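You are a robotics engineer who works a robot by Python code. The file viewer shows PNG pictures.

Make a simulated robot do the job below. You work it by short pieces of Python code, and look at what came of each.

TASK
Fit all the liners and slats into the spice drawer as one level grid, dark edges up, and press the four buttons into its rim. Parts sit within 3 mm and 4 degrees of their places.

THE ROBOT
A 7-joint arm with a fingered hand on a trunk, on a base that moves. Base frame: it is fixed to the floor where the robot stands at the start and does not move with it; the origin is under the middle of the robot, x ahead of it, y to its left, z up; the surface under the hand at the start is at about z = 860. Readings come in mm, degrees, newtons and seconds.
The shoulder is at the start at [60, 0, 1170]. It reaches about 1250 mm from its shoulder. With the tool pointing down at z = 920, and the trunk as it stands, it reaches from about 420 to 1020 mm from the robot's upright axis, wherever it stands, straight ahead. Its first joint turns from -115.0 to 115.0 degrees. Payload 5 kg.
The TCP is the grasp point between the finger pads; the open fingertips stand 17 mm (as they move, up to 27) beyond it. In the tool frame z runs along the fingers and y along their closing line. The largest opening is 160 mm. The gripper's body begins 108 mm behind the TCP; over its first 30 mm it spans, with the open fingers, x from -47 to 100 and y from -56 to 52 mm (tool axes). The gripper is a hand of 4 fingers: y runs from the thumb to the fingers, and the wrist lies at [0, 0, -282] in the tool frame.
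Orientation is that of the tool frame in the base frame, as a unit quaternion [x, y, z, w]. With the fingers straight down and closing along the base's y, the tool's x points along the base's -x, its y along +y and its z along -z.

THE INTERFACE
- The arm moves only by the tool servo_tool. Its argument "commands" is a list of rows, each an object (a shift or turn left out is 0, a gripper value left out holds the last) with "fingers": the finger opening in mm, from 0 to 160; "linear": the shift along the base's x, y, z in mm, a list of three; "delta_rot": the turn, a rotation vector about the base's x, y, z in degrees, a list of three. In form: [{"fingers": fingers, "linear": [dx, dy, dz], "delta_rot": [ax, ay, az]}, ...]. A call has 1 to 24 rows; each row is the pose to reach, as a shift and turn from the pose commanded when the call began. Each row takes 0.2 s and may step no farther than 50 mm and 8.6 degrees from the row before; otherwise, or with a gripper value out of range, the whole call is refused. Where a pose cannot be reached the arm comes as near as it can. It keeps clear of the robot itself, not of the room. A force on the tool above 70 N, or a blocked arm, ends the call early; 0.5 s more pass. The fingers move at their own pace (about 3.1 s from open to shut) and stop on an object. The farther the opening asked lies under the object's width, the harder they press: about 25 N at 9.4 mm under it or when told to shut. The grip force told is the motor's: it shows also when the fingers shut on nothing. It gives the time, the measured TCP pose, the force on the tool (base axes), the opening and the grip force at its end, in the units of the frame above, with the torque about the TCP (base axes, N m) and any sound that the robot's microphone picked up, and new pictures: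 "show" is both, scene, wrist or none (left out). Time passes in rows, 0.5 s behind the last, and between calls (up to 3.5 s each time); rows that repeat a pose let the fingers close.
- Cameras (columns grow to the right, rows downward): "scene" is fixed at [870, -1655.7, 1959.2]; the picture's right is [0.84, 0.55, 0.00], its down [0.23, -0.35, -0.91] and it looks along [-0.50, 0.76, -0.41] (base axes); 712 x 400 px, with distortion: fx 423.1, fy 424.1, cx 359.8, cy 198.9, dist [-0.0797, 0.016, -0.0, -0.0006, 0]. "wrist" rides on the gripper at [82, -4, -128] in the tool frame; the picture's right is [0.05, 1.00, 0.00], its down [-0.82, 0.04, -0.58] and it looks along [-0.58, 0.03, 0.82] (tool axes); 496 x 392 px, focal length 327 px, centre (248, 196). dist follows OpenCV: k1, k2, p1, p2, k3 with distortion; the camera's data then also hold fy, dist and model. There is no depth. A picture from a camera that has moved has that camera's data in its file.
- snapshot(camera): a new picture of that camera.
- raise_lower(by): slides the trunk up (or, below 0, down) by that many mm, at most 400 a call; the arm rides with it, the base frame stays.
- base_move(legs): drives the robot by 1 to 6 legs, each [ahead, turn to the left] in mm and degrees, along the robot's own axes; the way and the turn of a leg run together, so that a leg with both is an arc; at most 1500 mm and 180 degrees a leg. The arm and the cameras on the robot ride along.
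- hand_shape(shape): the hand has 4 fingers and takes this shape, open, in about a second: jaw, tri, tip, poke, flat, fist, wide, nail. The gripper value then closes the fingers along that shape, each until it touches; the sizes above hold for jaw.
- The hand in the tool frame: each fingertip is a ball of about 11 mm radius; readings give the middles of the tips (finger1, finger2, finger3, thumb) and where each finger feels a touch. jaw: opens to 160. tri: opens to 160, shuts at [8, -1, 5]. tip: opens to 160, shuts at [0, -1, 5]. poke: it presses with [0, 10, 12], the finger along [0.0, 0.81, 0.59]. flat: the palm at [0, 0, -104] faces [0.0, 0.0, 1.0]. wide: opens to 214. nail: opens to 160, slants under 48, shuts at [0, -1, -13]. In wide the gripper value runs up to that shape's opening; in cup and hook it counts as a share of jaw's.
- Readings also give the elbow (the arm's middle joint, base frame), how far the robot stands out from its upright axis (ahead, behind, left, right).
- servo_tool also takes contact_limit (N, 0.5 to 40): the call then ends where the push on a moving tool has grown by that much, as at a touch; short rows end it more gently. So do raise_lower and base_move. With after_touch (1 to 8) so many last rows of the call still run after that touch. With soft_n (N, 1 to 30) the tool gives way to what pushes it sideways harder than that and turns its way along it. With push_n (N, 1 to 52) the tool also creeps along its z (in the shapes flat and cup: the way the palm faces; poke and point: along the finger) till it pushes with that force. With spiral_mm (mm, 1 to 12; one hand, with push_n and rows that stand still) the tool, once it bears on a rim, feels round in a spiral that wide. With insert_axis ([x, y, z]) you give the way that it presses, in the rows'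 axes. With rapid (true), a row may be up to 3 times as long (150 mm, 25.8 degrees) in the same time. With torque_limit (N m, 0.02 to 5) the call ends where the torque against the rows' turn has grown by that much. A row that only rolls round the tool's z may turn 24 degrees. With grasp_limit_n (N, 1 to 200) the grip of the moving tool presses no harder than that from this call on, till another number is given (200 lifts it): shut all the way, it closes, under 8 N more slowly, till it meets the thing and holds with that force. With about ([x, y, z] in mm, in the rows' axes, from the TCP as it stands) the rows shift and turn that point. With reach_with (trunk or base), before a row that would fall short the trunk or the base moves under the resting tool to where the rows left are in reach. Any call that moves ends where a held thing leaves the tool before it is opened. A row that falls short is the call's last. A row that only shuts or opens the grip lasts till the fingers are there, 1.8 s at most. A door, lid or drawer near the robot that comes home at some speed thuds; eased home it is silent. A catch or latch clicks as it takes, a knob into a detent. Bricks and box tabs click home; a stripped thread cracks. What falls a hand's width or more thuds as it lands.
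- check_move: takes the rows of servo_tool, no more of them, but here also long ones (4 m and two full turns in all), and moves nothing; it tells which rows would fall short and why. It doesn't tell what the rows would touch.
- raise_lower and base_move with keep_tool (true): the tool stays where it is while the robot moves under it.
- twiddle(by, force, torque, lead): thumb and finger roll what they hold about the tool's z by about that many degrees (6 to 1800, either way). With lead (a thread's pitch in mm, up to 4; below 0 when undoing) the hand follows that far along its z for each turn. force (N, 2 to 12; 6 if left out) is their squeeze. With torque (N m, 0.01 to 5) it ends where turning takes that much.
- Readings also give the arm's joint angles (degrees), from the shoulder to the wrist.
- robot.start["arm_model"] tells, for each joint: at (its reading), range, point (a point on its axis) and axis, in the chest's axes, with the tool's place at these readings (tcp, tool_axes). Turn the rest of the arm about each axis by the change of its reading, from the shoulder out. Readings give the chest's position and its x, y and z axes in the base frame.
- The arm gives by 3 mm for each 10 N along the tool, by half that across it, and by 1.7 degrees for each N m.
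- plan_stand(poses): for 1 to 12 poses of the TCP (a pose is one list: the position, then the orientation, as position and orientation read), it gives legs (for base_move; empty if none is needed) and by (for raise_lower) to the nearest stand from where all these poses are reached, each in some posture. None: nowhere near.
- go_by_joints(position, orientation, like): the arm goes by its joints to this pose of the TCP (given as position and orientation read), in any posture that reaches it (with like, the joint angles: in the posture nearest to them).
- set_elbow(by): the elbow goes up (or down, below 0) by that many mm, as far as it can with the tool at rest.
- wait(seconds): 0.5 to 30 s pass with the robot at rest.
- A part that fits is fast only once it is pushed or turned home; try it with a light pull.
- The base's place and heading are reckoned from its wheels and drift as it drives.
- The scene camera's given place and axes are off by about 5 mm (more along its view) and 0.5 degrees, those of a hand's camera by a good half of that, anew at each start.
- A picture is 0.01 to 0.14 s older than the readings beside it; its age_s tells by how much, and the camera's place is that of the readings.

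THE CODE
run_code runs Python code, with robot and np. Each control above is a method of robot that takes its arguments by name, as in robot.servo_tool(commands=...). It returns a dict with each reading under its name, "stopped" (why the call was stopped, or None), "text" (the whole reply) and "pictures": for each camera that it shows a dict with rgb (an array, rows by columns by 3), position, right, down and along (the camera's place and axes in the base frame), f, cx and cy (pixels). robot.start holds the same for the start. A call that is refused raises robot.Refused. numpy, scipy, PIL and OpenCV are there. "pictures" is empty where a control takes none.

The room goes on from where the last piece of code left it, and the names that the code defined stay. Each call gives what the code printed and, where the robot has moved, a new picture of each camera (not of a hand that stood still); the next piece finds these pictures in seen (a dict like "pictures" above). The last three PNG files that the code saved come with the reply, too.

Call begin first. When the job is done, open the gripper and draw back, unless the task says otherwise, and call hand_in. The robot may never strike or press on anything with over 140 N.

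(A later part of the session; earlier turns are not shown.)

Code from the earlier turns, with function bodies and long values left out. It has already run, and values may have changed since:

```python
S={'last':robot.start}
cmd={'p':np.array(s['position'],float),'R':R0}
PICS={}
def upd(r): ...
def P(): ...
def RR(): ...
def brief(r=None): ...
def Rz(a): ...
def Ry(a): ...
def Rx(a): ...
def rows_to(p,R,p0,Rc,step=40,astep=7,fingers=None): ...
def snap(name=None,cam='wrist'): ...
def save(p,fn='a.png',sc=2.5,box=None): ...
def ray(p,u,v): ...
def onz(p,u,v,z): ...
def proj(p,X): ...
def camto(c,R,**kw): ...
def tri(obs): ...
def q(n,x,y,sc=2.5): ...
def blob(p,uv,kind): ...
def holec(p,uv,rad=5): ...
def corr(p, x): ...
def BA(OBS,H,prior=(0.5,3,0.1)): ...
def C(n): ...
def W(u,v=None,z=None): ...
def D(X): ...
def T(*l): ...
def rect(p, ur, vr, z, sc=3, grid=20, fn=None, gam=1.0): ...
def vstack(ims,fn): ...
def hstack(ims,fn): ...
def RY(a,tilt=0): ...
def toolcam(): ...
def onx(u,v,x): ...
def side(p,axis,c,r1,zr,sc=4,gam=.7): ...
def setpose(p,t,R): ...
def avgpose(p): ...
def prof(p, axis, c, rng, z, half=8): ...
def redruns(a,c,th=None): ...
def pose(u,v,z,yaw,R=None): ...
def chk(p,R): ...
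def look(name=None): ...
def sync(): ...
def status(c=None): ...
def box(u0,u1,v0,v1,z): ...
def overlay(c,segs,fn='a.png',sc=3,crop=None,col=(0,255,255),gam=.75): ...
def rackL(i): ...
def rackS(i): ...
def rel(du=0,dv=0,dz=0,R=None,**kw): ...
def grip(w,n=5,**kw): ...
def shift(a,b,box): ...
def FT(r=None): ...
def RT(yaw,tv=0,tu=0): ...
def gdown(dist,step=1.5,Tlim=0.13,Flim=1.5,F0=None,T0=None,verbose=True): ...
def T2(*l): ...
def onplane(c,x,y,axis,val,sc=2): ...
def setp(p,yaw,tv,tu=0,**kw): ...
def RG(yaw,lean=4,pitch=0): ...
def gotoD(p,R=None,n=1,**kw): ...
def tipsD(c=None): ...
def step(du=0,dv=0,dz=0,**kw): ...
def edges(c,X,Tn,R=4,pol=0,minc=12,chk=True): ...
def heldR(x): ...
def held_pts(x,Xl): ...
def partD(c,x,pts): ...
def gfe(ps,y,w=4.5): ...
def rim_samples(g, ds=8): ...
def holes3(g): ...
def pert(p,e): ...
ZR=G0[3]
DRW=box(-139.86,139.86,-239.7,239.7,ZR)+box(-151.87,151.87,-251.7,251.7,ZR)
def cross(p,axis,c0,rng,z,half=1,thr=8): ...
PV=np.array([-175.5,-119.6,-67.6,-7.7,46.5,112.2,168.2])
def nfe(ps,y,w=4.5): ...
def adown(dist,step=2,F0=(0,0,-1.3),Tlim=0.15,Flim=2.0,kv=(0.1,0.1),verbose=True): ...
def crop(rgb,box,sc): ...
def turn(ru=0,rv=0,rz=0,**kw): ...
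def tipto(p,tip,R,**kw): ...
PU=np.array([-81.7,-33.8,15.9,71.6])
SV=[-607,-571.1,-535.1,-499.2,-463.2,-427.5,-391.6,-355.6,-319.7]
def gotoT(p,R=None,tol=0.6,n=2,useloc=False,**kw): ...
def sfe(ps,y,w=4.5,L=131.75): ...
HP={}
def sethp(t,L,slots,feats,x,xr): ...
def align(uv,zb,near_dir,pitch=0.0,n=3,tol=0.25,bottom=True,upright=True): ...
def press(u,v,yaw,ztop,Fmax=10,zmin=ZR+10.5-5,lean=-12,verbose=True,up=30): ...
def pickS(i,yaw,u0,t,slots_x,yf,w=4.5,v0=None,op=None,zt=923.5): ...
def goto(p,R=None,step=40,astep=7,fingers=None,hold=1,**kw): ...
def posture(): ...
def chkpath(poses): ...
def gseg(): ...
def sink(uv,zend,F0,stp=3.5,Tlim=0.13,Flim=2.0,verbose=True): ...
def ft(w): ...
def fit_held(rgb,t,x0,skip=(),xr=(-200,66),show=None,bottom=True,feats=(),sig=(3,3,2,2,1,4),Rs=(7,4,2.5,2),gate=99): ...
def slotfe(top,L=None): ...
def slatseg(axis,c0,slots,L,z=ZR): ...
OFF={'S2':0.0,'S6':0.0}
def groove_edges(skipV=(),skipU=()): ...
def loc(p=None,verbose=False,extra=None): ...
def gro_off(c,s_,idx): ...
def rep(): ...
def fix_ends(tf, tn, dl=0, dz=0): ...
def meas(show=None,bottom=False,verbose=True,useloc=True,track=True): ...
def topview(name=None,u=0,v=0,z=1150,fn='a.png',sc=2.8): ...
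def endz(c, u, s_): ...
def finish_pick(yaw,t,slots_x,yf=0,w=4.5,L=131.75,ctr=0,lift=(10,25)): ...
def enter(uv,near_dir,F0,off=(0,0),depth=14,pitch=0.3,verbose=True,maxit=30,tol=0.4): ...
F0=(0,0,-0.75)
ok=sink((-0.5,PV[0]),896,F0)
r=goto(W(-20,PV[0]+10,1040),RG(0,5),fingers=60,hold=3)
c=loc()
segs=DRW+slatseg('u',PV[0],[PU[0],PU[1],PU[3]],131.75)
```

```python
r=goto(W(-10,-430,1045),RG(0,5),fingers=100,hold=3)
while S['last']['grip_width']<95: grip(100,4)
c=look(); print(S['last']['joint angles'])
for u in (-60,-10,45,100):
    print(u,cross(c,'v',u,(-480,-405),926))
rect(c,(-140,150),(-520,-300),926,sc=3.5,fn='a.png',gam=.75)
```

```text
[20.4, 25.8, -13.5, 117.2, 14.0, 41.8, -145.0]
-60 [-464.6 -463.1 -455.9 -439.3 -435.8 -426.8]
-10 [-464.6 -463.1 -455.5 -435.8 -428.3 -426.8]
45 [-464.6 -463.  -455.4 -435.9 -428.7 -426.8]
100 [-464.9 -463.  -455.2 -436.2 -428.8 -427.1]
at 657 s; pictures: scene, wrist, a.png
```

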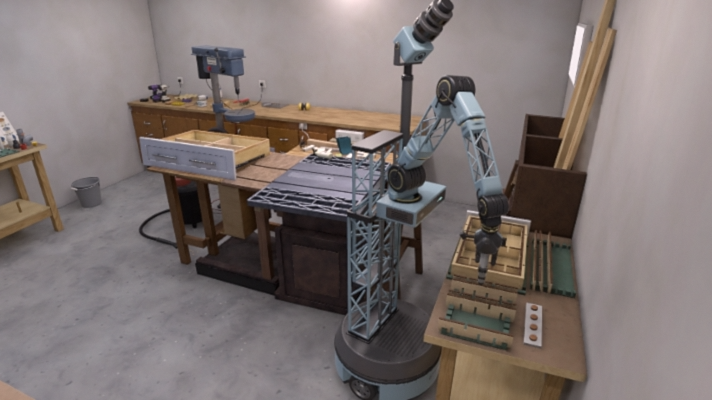

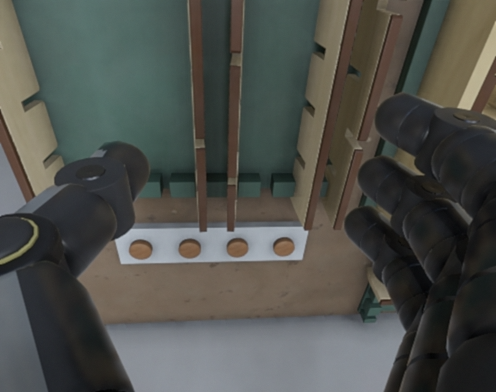

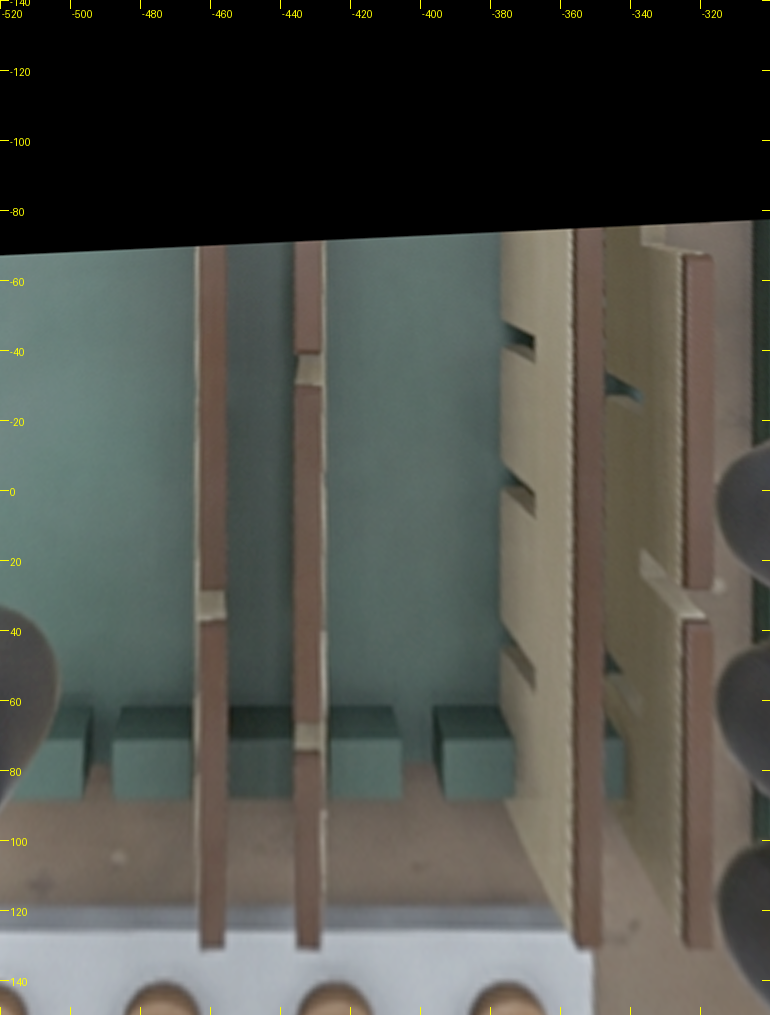

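```python
EXTRA=[]
pickS(5,0,3.5,8,{'top':[-PU[0],-PU[1],-PU[3]],'bot':[-PU[2]]},0,op=13,v0=-426.5,zt=924)
```

```text
D [   3.39 -426.21  951.63] cmdD [   3.5 -426.5  952. ] yaw,rx,ry [0.1  3.8  0.02] F [-0.14 -0.18 -0.7 ] T [0.02 0.03 0.01] w 12.0 g 0.1 stop None {}
[21.4, 35.2, -10.6, 117.3, 17.2, 31.6, -146.6] [356.9, -123.4, 1620.2]
-> [   1.79 -424.25  932.2 ] F [ 0.04 -0.35 -0.54] T [-0.03  0.04 -0.01] w 12.1 
-> [   4.34 -425.27  926.4 ] F [ 0.18  0.4  -0.11] T [-0.   -0.02 -0.03] w 12.1 
-> [   2.8  -427.41  923.5 ] F [0.24 0.48 1.45] T [-0.02 -0.02  0.04] w 12.2 
D [   3.32 -424.25  922.53] cmdD [   3.5 -426.5  924. ] yaw,rx,ry [ 0.14  3.79 -0.06] F [-0.31 -0.04 -0.3 ] T [-0.02 -0.01  0.  ] w 3.7 g 25.5 stop None {'mean force': [0.08, -0.16, 0.32], 'touch': [[30.0, 3.8, 5.5], [0.4, 3.9, 5.1], [-30.0, 3.4, 4.9], [-0.6, -4.1, 5.4]]}
[[30.0, 3.8, 5.5], [0.4, 3.9, 5.1], [-30.0, 3.4, 4.9], [-0.6, -4.1, 5.4]]
rack [ 3.12  0.89 -3.1   0.17  0.03  3.56] [(42, 47), (66, 66), (43, 48), -0.1, None, 0.1, -0.1, -0.6]
[[ 131.94 -423.63  925.77]
 [   0.19 -423.57  925.68]
 [-131.56 -423.51  925.59]
 [   0.23 -423.34  865.68]]
-> [   2.7  -425.86  932.8 ] F [-0.    0.36 -0.83] T [ 0.02 -0.01  0.04] w 3.7 
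-> [   1.36 -424.88  956.9 ] F [-0.34  0.03 -0.73] T [-0.03  0.01 -0.03] w 3.7 
lifted [ 3.01  0.95 -3.03  0.16  0.1   6.61] [(44, 50), (66, 66), (49, 49), -0.2, -1.6, -0.1, -0.0, -0.7]
at 670 s; pictures: scene, wrist, a.png
```

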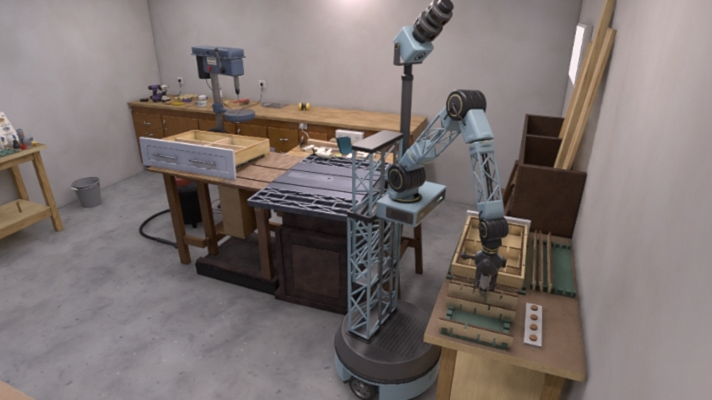

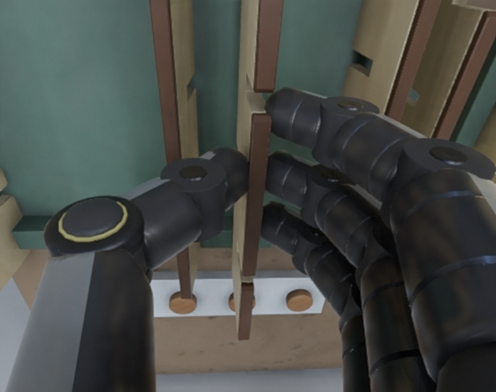

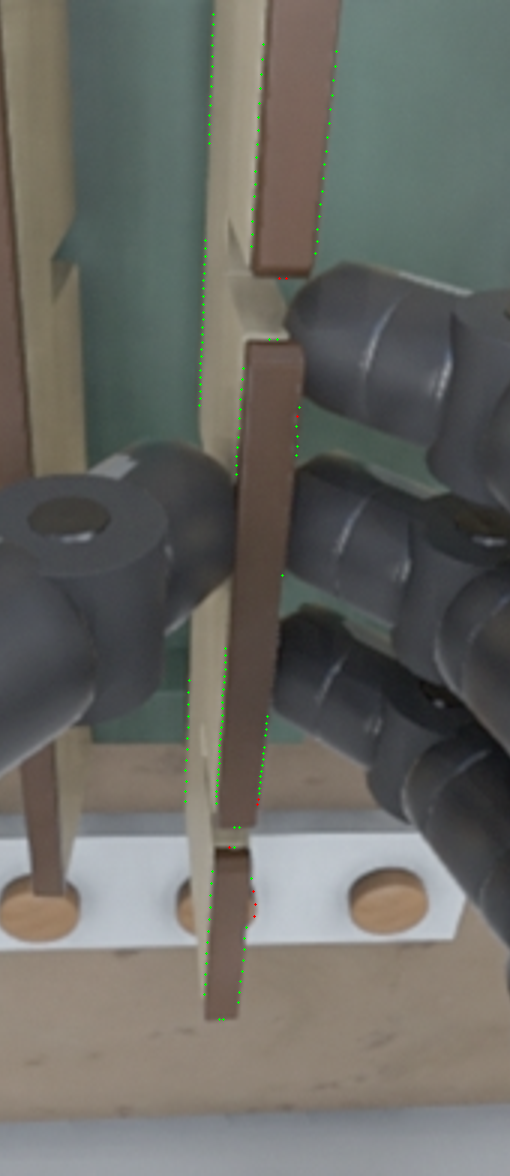

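```python
rel(0,0,52); goto(W(3,-100,1012),RG(0.3,5)); goto(W(3,PV[6],1003),RG(0.3,5),hold=3); print(S['last']['joint angles'])
EXTRA=groove_edges(skipV=(0,3,6),skipU=(2,))
B=align((-0.5,PV[6]),936.5,(-1,0)); B=meas(bottom=True,show='a.png'); F0,_=FT(robot.wait(seconds=0.5)); print(F0)
overlay(HP['c'],DRW+gseg(),fn='b.png',sc=2)
```

```text
[-43.0, 23.1, -6.4, 130.9, 16.0, 24.8, -79.0]
 err far [-0.47 -2.66  9.25] near [-0.47 -2.66  8.78] roll 6.55 lean [-0.1  2. ]
 err far [ 2.51 -0.38 -1.96] near [ 2.51 -0.47 -1.02] roll 6.56 lean [ 0.2 -0.1]
 err far [-1.63  0.76  0.81] near [-1.63  0.61  1.88] roll 6.56 lean [ 0.2 -0.1]
 err far [ 1.11 -0.59  0.22] near [ 1.12 -0.94 -0.62] roll 6.53 lean [-0.2  0.2]
x [ 2.83  0.89 -3.05  0.24  0.37  6.54] [(48, 54), (65, 65), (39, 42), -2.2, -1.7, -0.1, -0.3, -0.4] 
 far [132.37 167.59 936.77] mid [  0.62 167.43 936.32] near [-131.13  167.26  935.87] top [  0.42 167.61 996.32]
[ 0.07  0.19 -0.9 ]
at 679 s; pictures: scene, wrist, a.png, b.png
```

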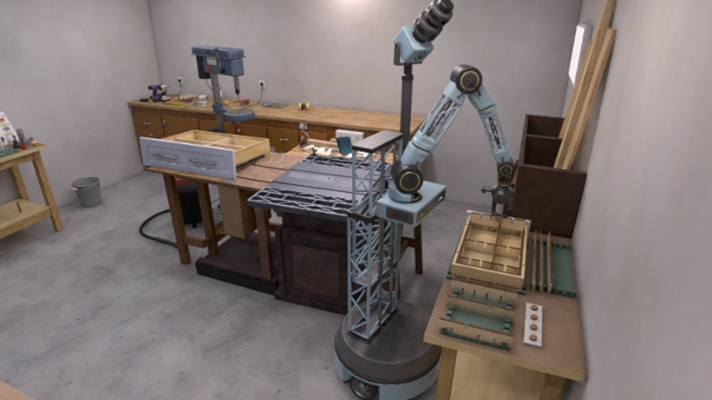

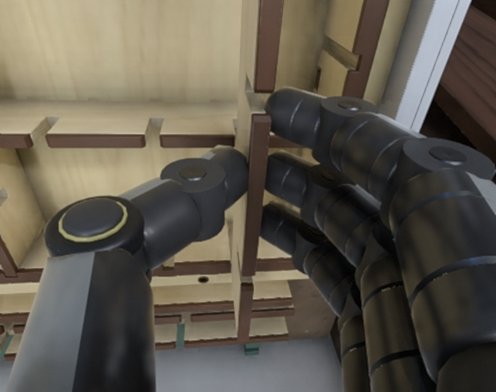

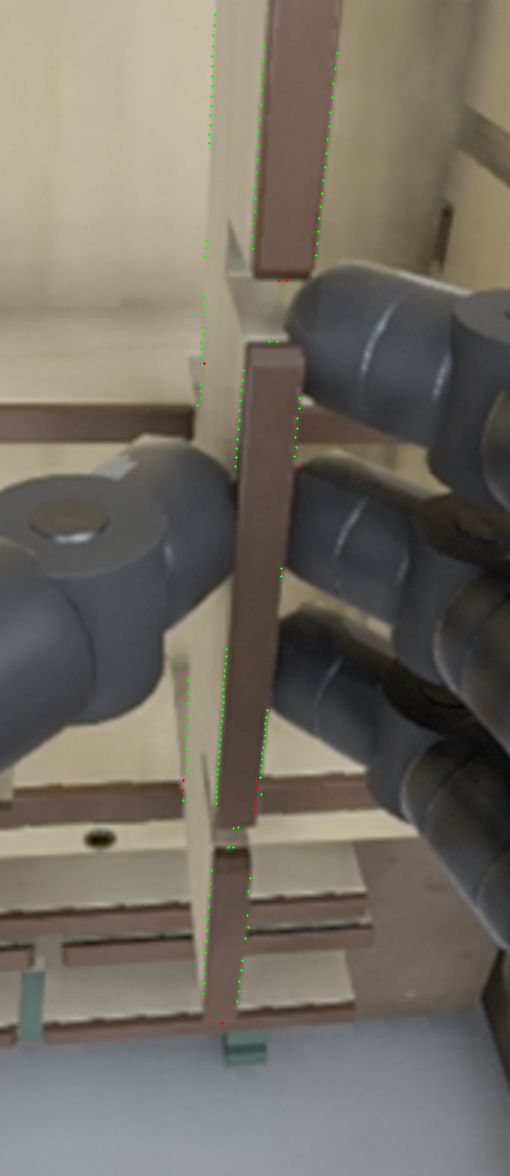

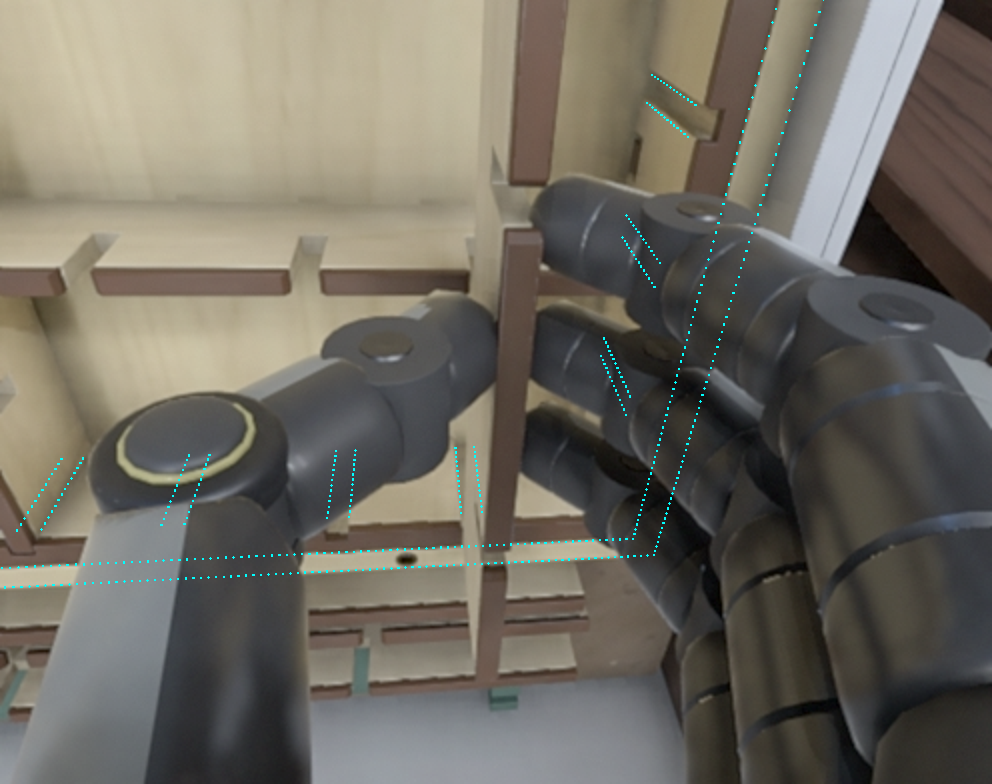

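```python
F0=(0,0,-0.78)
ok=enter((-0.2,PV[6]),(-1,0),F0); print(ok)
if ok: ok=sink((-0.2,PV[6]),896,F0); print(ok)
B=meas()
```

```text
ef -0.8 en -0.8 el 1.0 zf 937.3 zn 935.3 dz 0.0 dF [-0.39  0.01  0.55] Tp -0.01
 ef 1.4 en 1.5 el -1.1 zf 937.4 zn 937.8 dz 3.6 dF [ 0.22  0.05 -0.15] Tp 0.01
 ef 0.7 en 0.6 el 0.5 zf 932.9 zn 933.8 dz 0.0 dF [-0.06  0.09  0.41] Tp 0.01
 ef 0.6 en 0.5 el 0.7 zf 932.8 zn 933.7 dz 0.0 dF [-0.44 -0.15 -0.38] Tp -0.01
 ef 0.6 en 0.5 el 0.7 zf 932.8 zn 933.7 dz 0.0 dF [-0.11 -0.43 -0.22] Tp -0.01
 ef -0.1 en -0.2 el 0.4 zf 932.9 zn 933.7 dz 1.4 dF [0.08 0.1  0.17] Tp -0.01
 ef -0.5 en -0.7 el 0.7 zf 931.9 zn 932.8 dz 0.0 dF [-0.41 -0.18  0.17] Tp 0.01
 ef 0.4 en 0.3 el -1.3 zf 932.0 zn 932.6 dz 0.0 dF [0.29 0.07 0.13] Tp -0.01
 ef 0.0 en -0.0 el -0.0 zf 931.7 zn 932.5 dz 1.4 dF [ 0.09 -0.4  -0.36] Tp 0.01
 ef 0.7 en 0.4 el 0.2 zf 930.5 zn 931.5 dz 0.0 dF [-0.02 -0.27  0.1 ] Tp 0.00
 ef 0.6 en 0.4 el 0.8 zf 929.7 zn 930.6 dz 0.0 dF [0.14 0.17 0.35] Tp -0.01
 ef 0.7 en 0.3 el -0.1 zf 929.3 zn 930.3 dz 0.0 dF [-0.11 -0.07 -0.  ] Tp -0.02
 ef 0.7 en 0.2 el -0.1 zf 929.3 zn 930.3 dz 1.4 dF [ 0.31 -0.42  0.28] Tp -0.01
 ef -0.4 en -1.1 el -1.2 zf 929.0 zn 930.0 dz 0.0 dF [-0.66  0.27  0.06] Tp -0.01
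 ef -0.4 en -1.0 el -1.1 zf 929.1 zn 930.0 dz 0.0 dF [-0.39 -0.24  0.43] Tp -0.02
 ef 0.0 en 0.5 el 1.8 zf 929.5 zn 929.2 dz 0.0 dF [-0.3  -0.47  0.31] Tp -0.03
 ef -0.0 en 0.2 el 0.2 zf 929.2 zn 928.9 dz 1.4 dF [ 0.1  -0.08  0.02] Tp -0.00
 ef 0.4 en 0.1 el -0.4 zf 928.4 zn 928.0 dz 0.0 dF [-0.09 -0.02  0.07] Tp 0.02
 ef -0.2 en 0.3 el 1.0 zf 927.4 zn 926.7 dz 1.4 dF [-0.15 -0.03  0.05] Tp 0.00
 ef 0.3 en 0.3 el 0.2 zf 926.8 zn 926.3 dz 1.4 dF [-0.24 -0.03 -0.27] Tp -0.01
 ef 0.4 en 0.3 el -0.0 zf 925.3 zn 924.8 dz 1.4 dF [-0.15 -0.66 -0.05] Tp 0.01
 ef 0.2 en 0.3 el 0.2 zf 924.4 zn 923.6 dz 1.4 dF [ 0.17 -0.4   0.37] Tp -0.00
 ef 0.2 en 0.1 el 0.6 zf 922.8 zn 922.2 dz 1.4 dF [ 0.07  0.25 -0.21] Tp -0.01
 ef 0.0 en 0.5 el -0.4 zf 920.7 zn 920.1 dz 1.4 dF [0.08 0.27 0.14] Tp -0.02
True
 was [  1.26 167.92 917.87] dz ends 0.7 dF [ 0.36  0.01 -0.32] T [ 0.02  0.02 -0.01]
 was [ -0.91 168.13 915.5 ] dz ends -0.9 dF [-0.32 -0.04 -0.29] T [ 0.    0.02 -0.04]
 was [ -0.64 168.07 911.22] dz ends -2.3 dF [ 0.14 -0.01 -0.18] T [-0.02  0.   -0.05]
 was [ -0.44 168.38 907.92] dz ends -1.2 dF [ 0.76 -0.04 -0.52] T [ 0.02 -0.04 -0.05]
 was [ -2.34 168.6  905.08] dz ends -2.1 dF [-0.24  0.09  0.16] T [0.   0.01 0.  ]
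 was [ -1.21 168.43 901.82] dz ends -1.7 dF [-0.08  1.8   0.59] T [ 0.04 -0.03 -0.03]
 was [ -0.07 167.64 897.67] dz ends -0.8 dF [0.3  1.25 0.16] T [ 0.01  0.01 -0.03]
True
x [ 2.82  0.28 -3.02  0.15  0.41  5.37] [(56, 56), (59, 66), (0, 0), -0.1, -1.7, -0.0, -0.1, -1.6] 
 far [130.54 168.33 894.75] mid [ -1.21 168.3  895.81] near [-132.96  168.27  896.87] top [ -0.73 166.95 955.79]
at 701 s; pictures: scene, wrist
```

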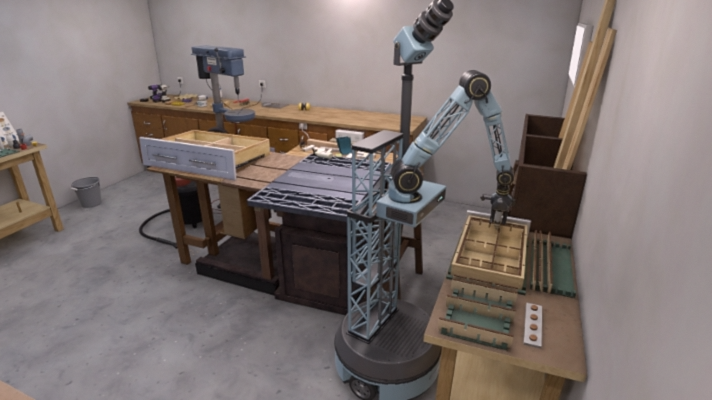

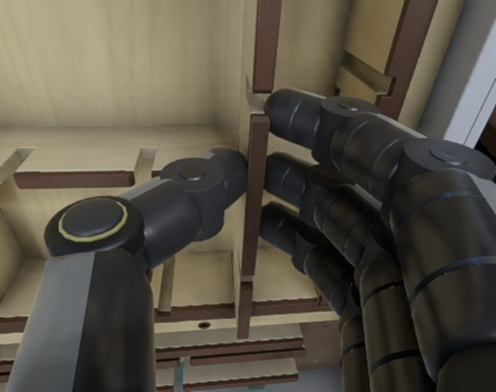

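```python
def release(dz=-3.2):
    step(0,0.3*0,dz,step=2); r=grip(18,4); print(FT(r)); step(0,0,40,step=15)
release()
r=goto(W(-20,PV[6]-25,1040),RG(0,5),fingers=90,hold=4); c=loc()
segs=DRW+slatseg('u',PV[6],[PU[0],PU[1],PU[3]],131.75)
overlay(c,segs,fn='a.png',crop=(170,0,430,300),sc=4)
for u in (-60,-10,45,100,120):
    print(u,cross(c,'v',u,(PV[6]-12,PV[6]+12),ZR))
```

```text
-> [  3.   167.12 950.9 ] F [-0.72 -0.86 -0.84] T [-0.03  0.03 -0.02] w 3.4 
(array([-0.12,  0.1 , -0.3 ]), array([ 0.02, -0.02,  0.  ]))
-> [  2.79 166.55 989.5 ] F [ 0.   -0.14  0.43] T [-0.   -0.01 -0.01] w 18.1 
-60 [157.  159.3 162.8 171. ]
-10 [157.3 160.7 163.  171.2]
45 [157.  160.7 163.3 171.2]
100 [158.7 163.3 171.3]
120 [157.6 162.6 171.3]
at 706 s; pictures: scene, wrist, a.png
```

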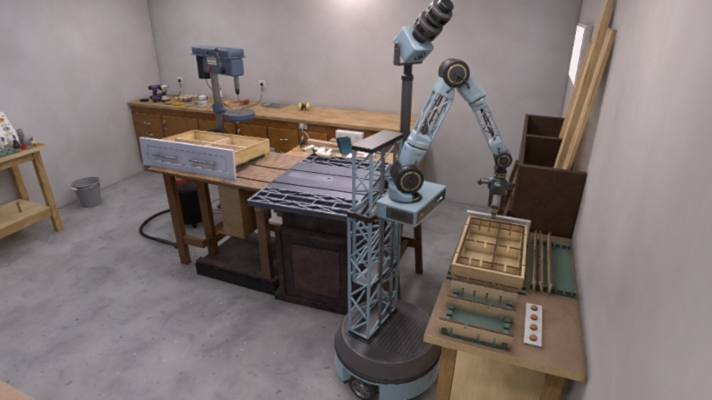

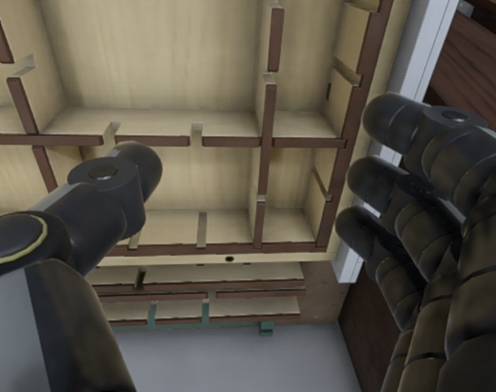

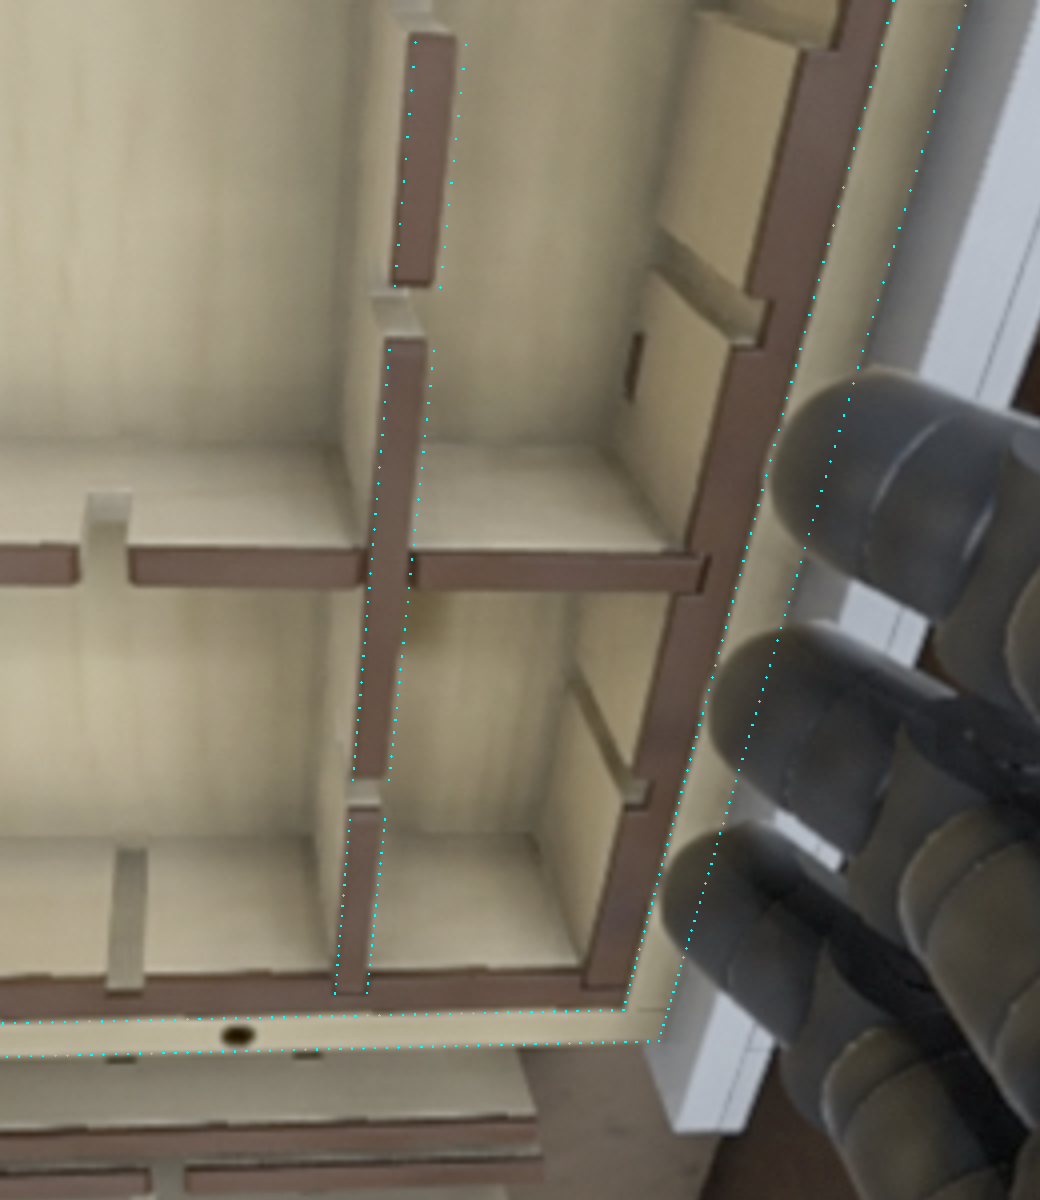

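```python
EXTRA=groove_edges(skipV=(0,3,6),skipU=(2,))
goto(W(60,0,1060),RG(-45,5),fingers=90); r=goto(W(235,0,1050),RG(-90,6),fingers=90,hold=3); c=loc(verbose=True); print(S['last']['joint angles'],S['last']['elbow'])
def chk(p,R):
    d=W(p)-cmd['p']; rv=(R*cmd['R'].inv()).as_rotvec(degrees=True)
    return robot.check_move(commands=[{'linear':d.tolist(),'delta_rot':rv.tolist()}])['text']
print(chk([-82,0,1005],RG(-90,5))); print(chk([-82,0,950],RG(-90,5)))
for v in (-40,20,80,140,200):
    print(v,cross(c,'u',v,(185,285),926))
rect(c,(170,330),(-120,250),926,sc=3,fn='a.png',gam=.75)
```

```text
loc [-0.08 -0.29  0.45] [-0.02  0.01  0.02] 104 1
[-41.8, 34.9, -32.1, 106.6, 27.1, 40.2, -16.4] [311.9, 193.4, 1625.8]
would fall short: row 1 (row 1: joint 4 at its end (1 is at the shoulder); short by 30.0 mm and 0.0 degrees; the last pose is in reach with the trunk moved by -100.0 mm; with reach_with the robot looks for a place from which the rows are in reach)
fingertips at the last pose, as now bent (base frame): [[433.0, 172.0, 1003.0], [439.0, 143.0, 1003.0], [445.0, 113.0, 1003.0], [330.0, 121.0, 996.0]]
would fall short: row 1 (row 1: joint 4 at its end (1 is at the shoulder); short by 35.0 mm and 0.0 degrees; the last pose is in reach with the trunk moved by -150.0 mm; with reach_with the robot looks for a place from which the rows are in reach)
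fingertips at the last pose, as now bent (base frame): [[433.0, 172.0, 948.0], [439.0, 143.0, 948.0], [445.0, 113.0, 948.0], [330.0, 121.0, 941.0]]
-40 [192.5 199.6 206.8 217.4 225.5 227.9 234.1 250.3 253.7 255.6 258.4 260.3 266.5]
20 [192.4 199.7 207.1 213.1 219.9 221.4 223.3 228.3 233.1 250.5 253.4 256.6 258.4 266.6]
80 [194.1 200.9 208.  213.3 220.1 221.6 228.3 229.8 233.6 248.9 252.4 256.5 264.3]
140 [187.4 188.9 198.7 204.2 210.1 214.6 220.1 228.1 231.2 243.9 246.7 250.2 256.6]
200 [185.9 187.4 194.3 195.9 203.3 207.6 212.3 215.8 220.  226.4 228.8 230.7 234.8 239.  241.1 243.8 248.9 272.7]
at 710 s; pictures: scene, wrist, a.png
```

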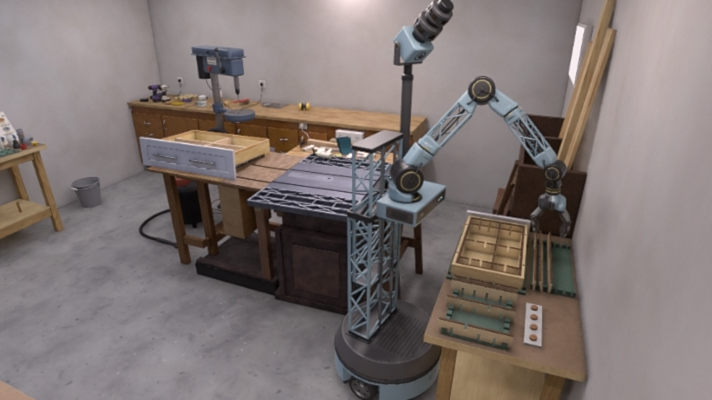

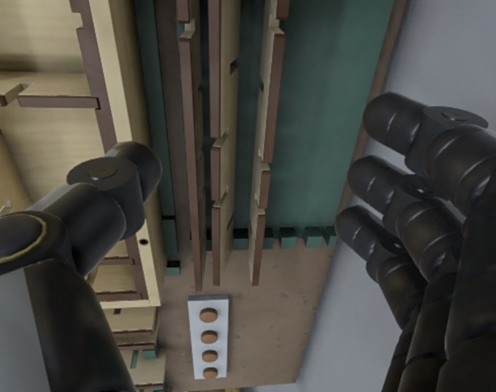

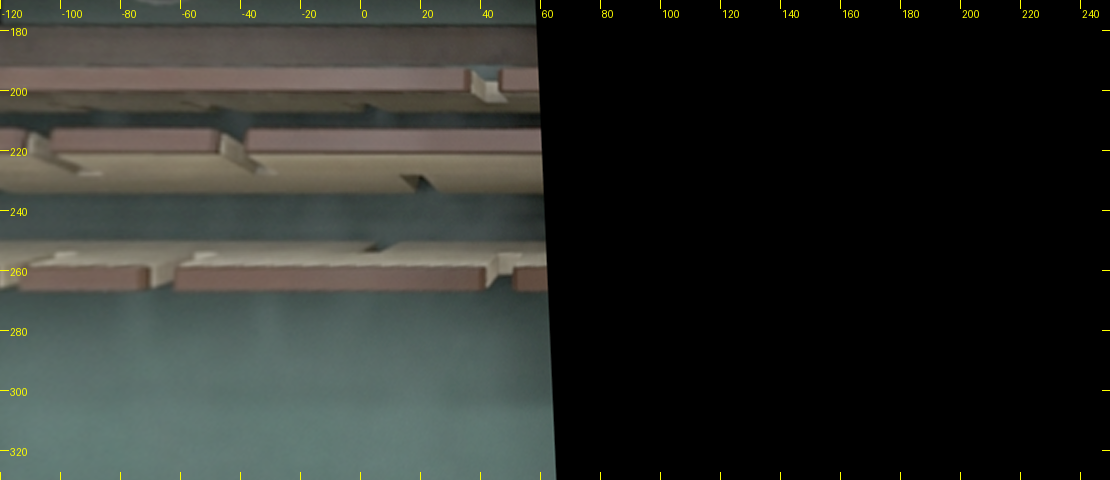

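```python
print([ (j['range']) for j in robot.start['arm_model']['joints']] if 'joints' in robot.start['arm_model'] else robot.start['arm_model'])
r=upd(robot.raise_lower(by=-180,keep_tool=True)); print(r['text'][:600]); sync(); posture()
print(chk([-82,0,1005],RG(-90,5))); print(chk([-82,0,950],RG(-90,5))); print(chk([262,0,923],RG(-90,6)))
```

```text
{'at': [18.58, 19.29, 29.64, 110.82, -11.77, 52.86, -73.17], 'range': [[-112.0, 112.0], [-18.0, 155.0], [-147.0, 147.0], [2.0, 147.0], [-164.0, 164.0], [-115.0, 115.0], [-172.0, 172.0]], 'point': [[59.9, -0.1, -99.9], [59.9, -0.1, 0.1], [106.8, -15.8, 141.4], [256.6, -43.7, 458.9], [396.1, -10.6, 403.5], [635.1, 61.9, 214.4], [635.1, 61.9, 144.4]], 'axis': [[0.0001, 0.0001, -1.0], [0.3186, 0.9479, 0.0001], [0.3131, -0.1053, 0.9439], [-0.1656, 0.9726, 0.1634], [0.7629, 0.2314, -0.6037], [-0.2896, 0.9571, 0.0008], [-0.0002, 0.0008, -1.0]], 'slides': [False, False, False, False, False, False, False], 'tcp': [635.1, 62.1, -67.4], 'tool_axes': [[-1.0, -0.0001, 0.0002], [-0.0001, 1.0, 0.0008], [-0.0002, 0.0008, -1.0]]}
t: 712.8
position: [696.3, 193.8, 1050.1]
orientation: [0.633, 0.773, 0.037, 0.032]
contact_force: [0.0, 0.3, 0.1]
ft_torque: [-0.03, 0.0, -0.03]
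grip_width: 89.1
grasp_force: 0.2
shape: jaw
fingertips: [[30.8, 55.9, 5.7], [-0.2, 55.1, 6.3], [-29.6, 55.5, 5.4], [-0.6, -56.8, 4.1]]
joint angles: [-47.0, 26.8, -38.9, 101.5, 20.5, 52.9, -11.1]
elbow: [253.0, 165.0, 1536.6]
out of reach, approached as far as the arm can: row 1
trunk travel left (down, up): [-461.0, 529.0]
robot x, y, heading: [1.3, -2.6, 0.1]
stands out: [785.0, 310.0, 350.0, 350.0]
chest position: [0.1, 1.1, 1105.6]
chest axes: [
[-47.0, 26.8, -38.9, 101.5, 20.5, 52.9, -11.1] [253.0, 165.0, 1536.6] None chest 1105.6
every row is in reach
fingertips at the last pose, as now bent (base frame): [[434.0, 172.0, 1002.0], [440.0, 142.0, 1002.0], [446.0, 113.0, 1002.0], [330.0, 120.0, 995.0]]
would fall short: row 1 (row 1: joint 4 at its end (1 is at the shoulder); short by 10.0 mm and 0.0 degrees; the last pose is in reach with the trunk moved by -50.0 mm; with reach_with the robot looks for a place from which the rows are in reach)
fingertips at the last pose, as now bent (base frame): [[434.0, 172.0, 947.0], [440.0, 142.0, 947.0], [446.0, 113.0, 947.0], [330.0, 120.0, 940.0]]
every row is in reach
fingertips at the last pose, as now bent (base frame): [[771.0, 239.0, 921.0], [777.0, 209.0, 921.0], [783.0, 180.0, 921.0], [668.0, 188.0, 912.0]]
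at 713 s; pictures: scene, wrist
```

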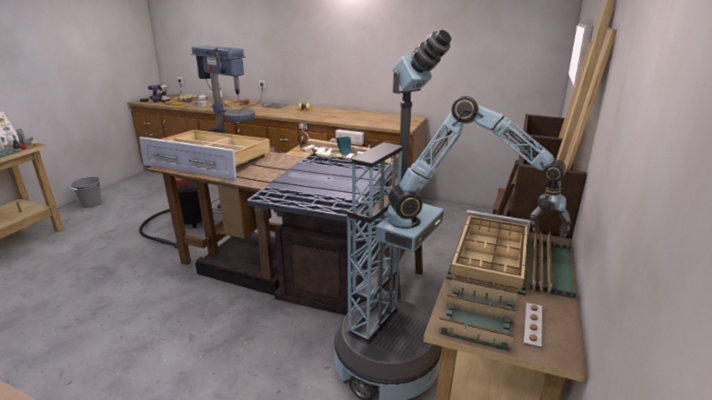

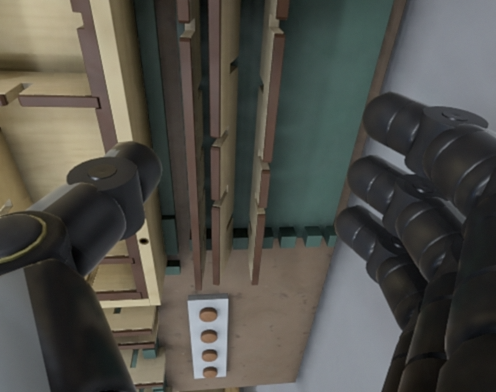

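```python
r=upd(robot.raise_lower(by=-90,keep_tool=True)); sync(); posture(); print(r['robot x, y, heading'])
print(chk([-82,0,1005],RG(-90,5))[:200]); print(chk([-82,0,950],RG(-90,5))[:200]); print(chk([262,0,923],RG(-90,6))[:200])
c=loc(verbose=True); overlay(c,DRW+gseg(),fn='a.png',sc=2)
```

```text
[-47.4, 26.2, -39.2, 100.9, 19.8, 54.0, -10.6] [248.8, 161.5, 1527.4] None chest 1094.9
[1.3, -2.6, 0.1]
every row is in reach
fingertips at the last pose, as now bent (base frame): [[434.0, 172.0, 1002.0], [440.0, 142.0, 1002.0], [446.0, 113.0, 1002.0], [330.0, 120.0, 995.0]]
would fall short: row 1 (row 1: joint 4 at its end (1 is at the shoulder); short by 5.0 mm and 0.0 degrees; the last pose is in reach with the trunk moved by -50.0 mm; with reach_with the robot looks 
every row is in reach
fingertips at the last pose, as now bent (base frame): [[771.0, 239.0, 921.0], [777.0, 209.0, 921.0], [783.0, 180.0, 921.0], [668.0, 188.0, 912.0]]
loc [-0.01  0.19 -0.12] [0.01 0.   0.  ] 105 1
at 714 s; pictures: scene, wrist, a.png
```

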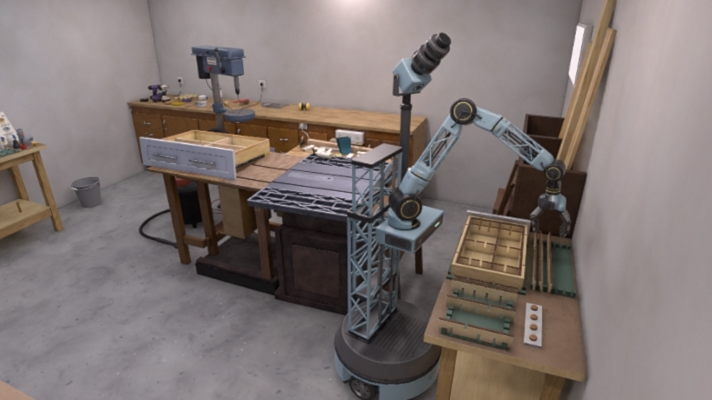

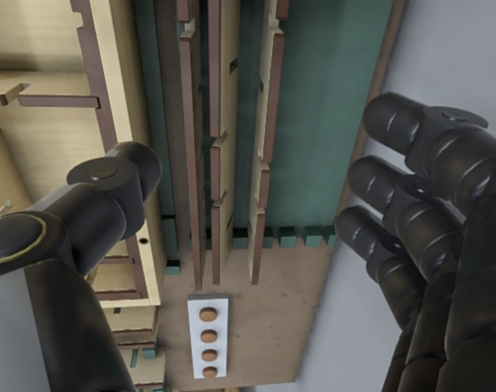

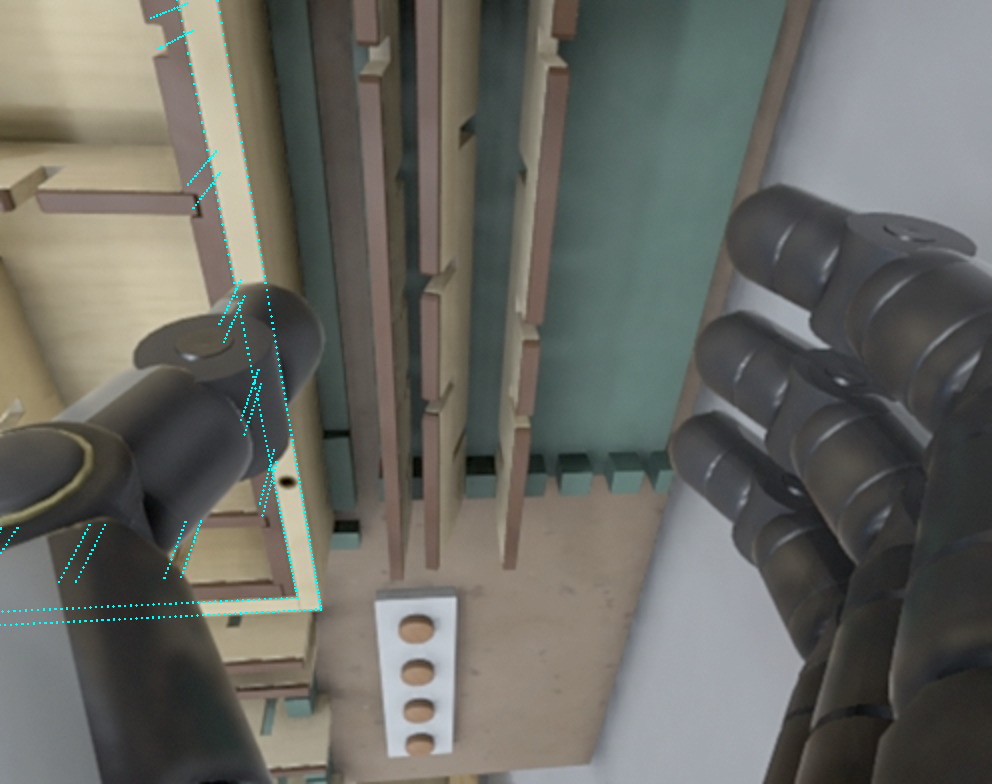

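```python
goto(W(120,0,1150),RG(-90,6)); posture()
r=upd(robot.raise_lower(by=-90)); sync(); posture()
r=goto(W(-82,0,1040),RG(-90,5),hold=3); posture()
print(chk([-82,0,1005],RG(-90,5))[:200]); print(chk([-82,0,945],RG(-90,7))[:200]); print(chk([262,0,923],RG(-90,6))[:200])
c=loc(verbose=True); overlay(c,DRW+gseg(),fn='a.png',sc=2); PICS['a_before']=c
```

```text
[-58.0, 6.9, -42.8, 110.4, 4.8, 58.9, 1.9] [133.6, 61.1, 1587.2] [230.0, -170.0] chest 1095.0
[-59.8, 6.9, -44.8, 110.1, 5.0, 59.4, 1.7] [128.8, 63.2, 1494.5] None chest 1001.7
[-97.9, 65.1, -128.6, 134.1, 49.6, 94.0, -58.8] [32.7, 440.7, 1237.3] [240.0, -20.0] chest 1003.1
every row is in reach
fingertips at the last pose, as now bent (base frame): [[434.0, 172.0, 1003.0], [440.0, 143.0, 1003.0], [446.0, 113.0, 1003.0], [330.0, 121.0, 996.0]]
every row is in reach
fingertips at the last pose, as now bent (base frame): [[434.0, 172.0, 945.0], [440.0, 143.0, 945.0], [446.0, 113.0, 945.0], [331.0, 121.0, 934.0]]
every row is in reach
fingertips at the last pose, as now bent (base frame): [[771.0, 239.0, 922.0], [777.0, 210.0, 922.0], [783.0, 180.0, 922.0], [668.0, 188.0, 913.0]]
loc [0.61 0.4  0.1 ] [ 0.   -0.01  0.01] 275 1
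at 724 s; pictures: scene, wrist, a.png
```

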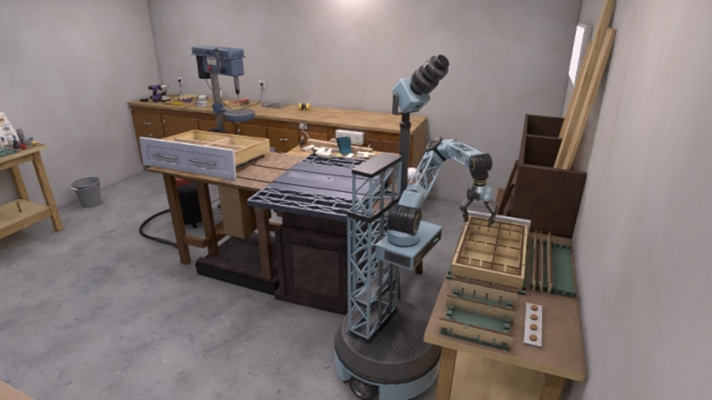

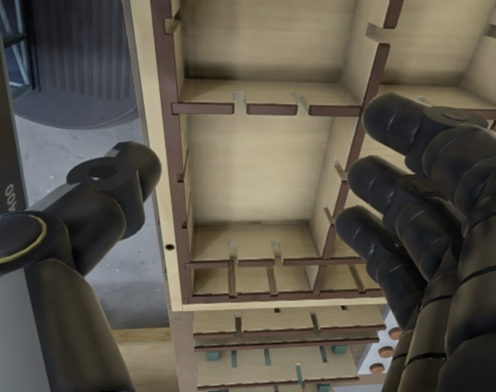

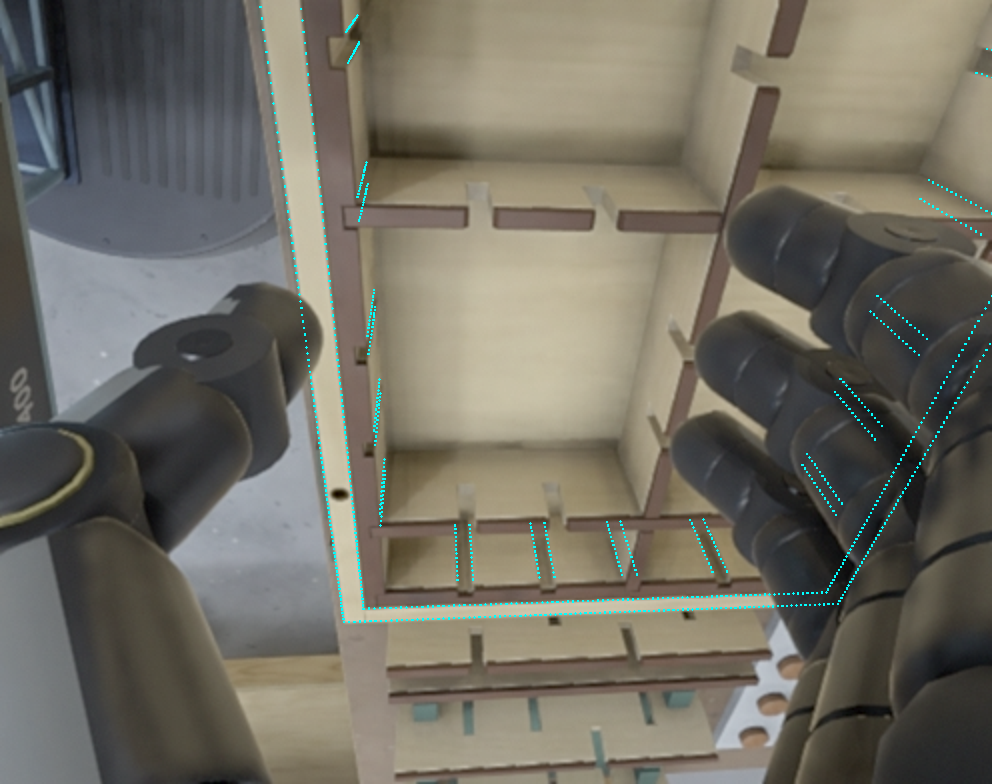

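```python
r=goto(W(100,0,1040),RG(-90,5),step=20,fingers=16); posture()
r=goto(W(262.5,0,1000),RG(-90,5),step=25,fingers=16,hold=2); posture()
while abs(S['last']['grip_width']-16)>2.5: r=grip(16,4)
r=gotoT([262.3,0,950],RG(-90,5)); c=status(); print(tipsD(c))
for v in (-90,-40,20):
    print(v,cross(c,'u',v,(245,275),926))
```

```text
[-81.3, 62.7, -111.1, 113.4, 59.9, 93.4, -50.4] [167.2, 426.0, 1247.0] [230.0, -170.0] chest 1003.1
[-65.6, 65.7, -98.1, 93.3, 68.2, 92.5, -42.0] [285.5, 396.9, 1211.8] [200.0, -140.0] chest 1002.7
D [263.24   0.04 950.54] cmdD [262.3   0.  950. ] yaw,rx,ry [-89.77  -0.1   -4.69] F [-0.45 -0.22 -0.1 ] T [ 0.02 -0.    0.  ] w 17.0 g 0.1 stop None {}
[[281.5   29.5  945.46]
 [282.66  -0.4  946.31]
 [282.28 -30.1  946.23]
 [243.52  -0.45 945.11]]
-90 [255.9 259.3 267.3]
-40 [255.8 259.5 261.  267.2]
20 [256.  258.  259.6 267.5]
at 730 s; pictures: scene, wrist
```

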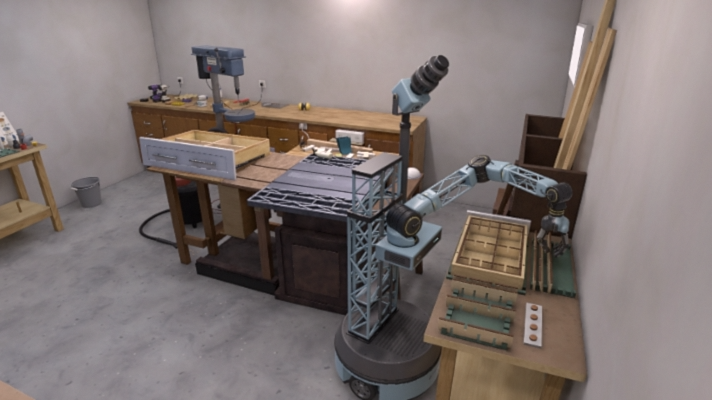

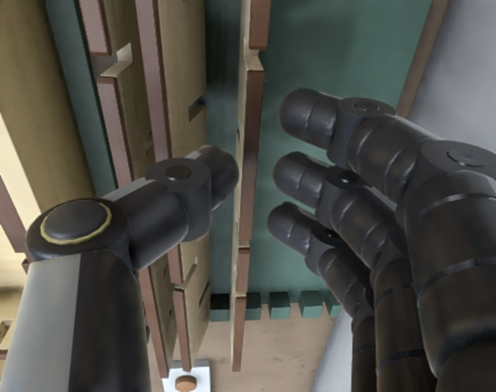

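```python
step(0.3,0,-17,step=4,contact_limit=5); step(0,0,-5,step=2,contact_limit=7); step(0,0,-5,step=1.5,contact_limit=7)
finish_pick(-90,8,{'top':[PV[1],PV[2],PV[4],PV[5]],'bot':[PV[0],PV[3],PV[6]]},L=231.75,ctr=0)
```

```text
-> [263.31  -1.31 935.7 ] F [-0.05 -0.21 -0.03] T [0.   0.01 0.02] w 17.0 
-> [264.83   0.22 929.3 ] F [-0.02  0.   -0.08] T [-0.04  0.01  0.  ] w 17.0 
-> [264.93  -0.82 925.1 ] F [ 0.2  -0.23  0.02] T [0.03 0.   0.02] w 17.0 
D [264.41  -0.95 924.44] cmdD [262.6   0.  923. ] yaw,rx,ry [-89.88  -0.1   -4.73] F [-0.24  0.35  0.1 ] T [ 0.01 -0.01 -0.01] w 5.8 g 25.0 stop None {'mean force': [-0.17, -0.16, 0.34], 'touch': [[29.6, 0.4, 4.1], [0.5, 1.2, 5.2], [-30.5, 1.4, 5.2], [0.2, -7.6, 3.7]]}
[[29.6, 0.4, 4.1], [0.5, 1.2, 5.2], [-30.5, 1.4, 5.2], [0.2, -7.6, 3.7]]
rack [-0.27 -2.02 -0.61  0.    0.06  4.77] [(55, 57), (78, 79), (33, 34), -1.5, -0.5, None, -0.2, -1.0, -0.2]
[[ 262.79 -232.97  925.08]
 [ 262.35   -1.22  924.88]
 [ 261.91  230.53  924.68]
 [ 262.31   -1.27  864.88]]
-> [264.17   0.46 933.9 ] F [ 0.36  0.23 -1.5 ] T [ 0.02  0.01 -0.03] w 5.7 
-> [264.27  -1.09 958.2 ] F [ 0.26  0.34 -1.48] T [ 0.03 -0.01  0.01] w 5.8 
lifted [-0.32 -1.96 -0.55 -0.31  0.05  5.23] [(53, 53), (79, 79), (58, 58), -1.6, -0.1, None, -0.1, -0.9, -0.3]
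at 739 s; pictures: scene, wrist, a.png
```

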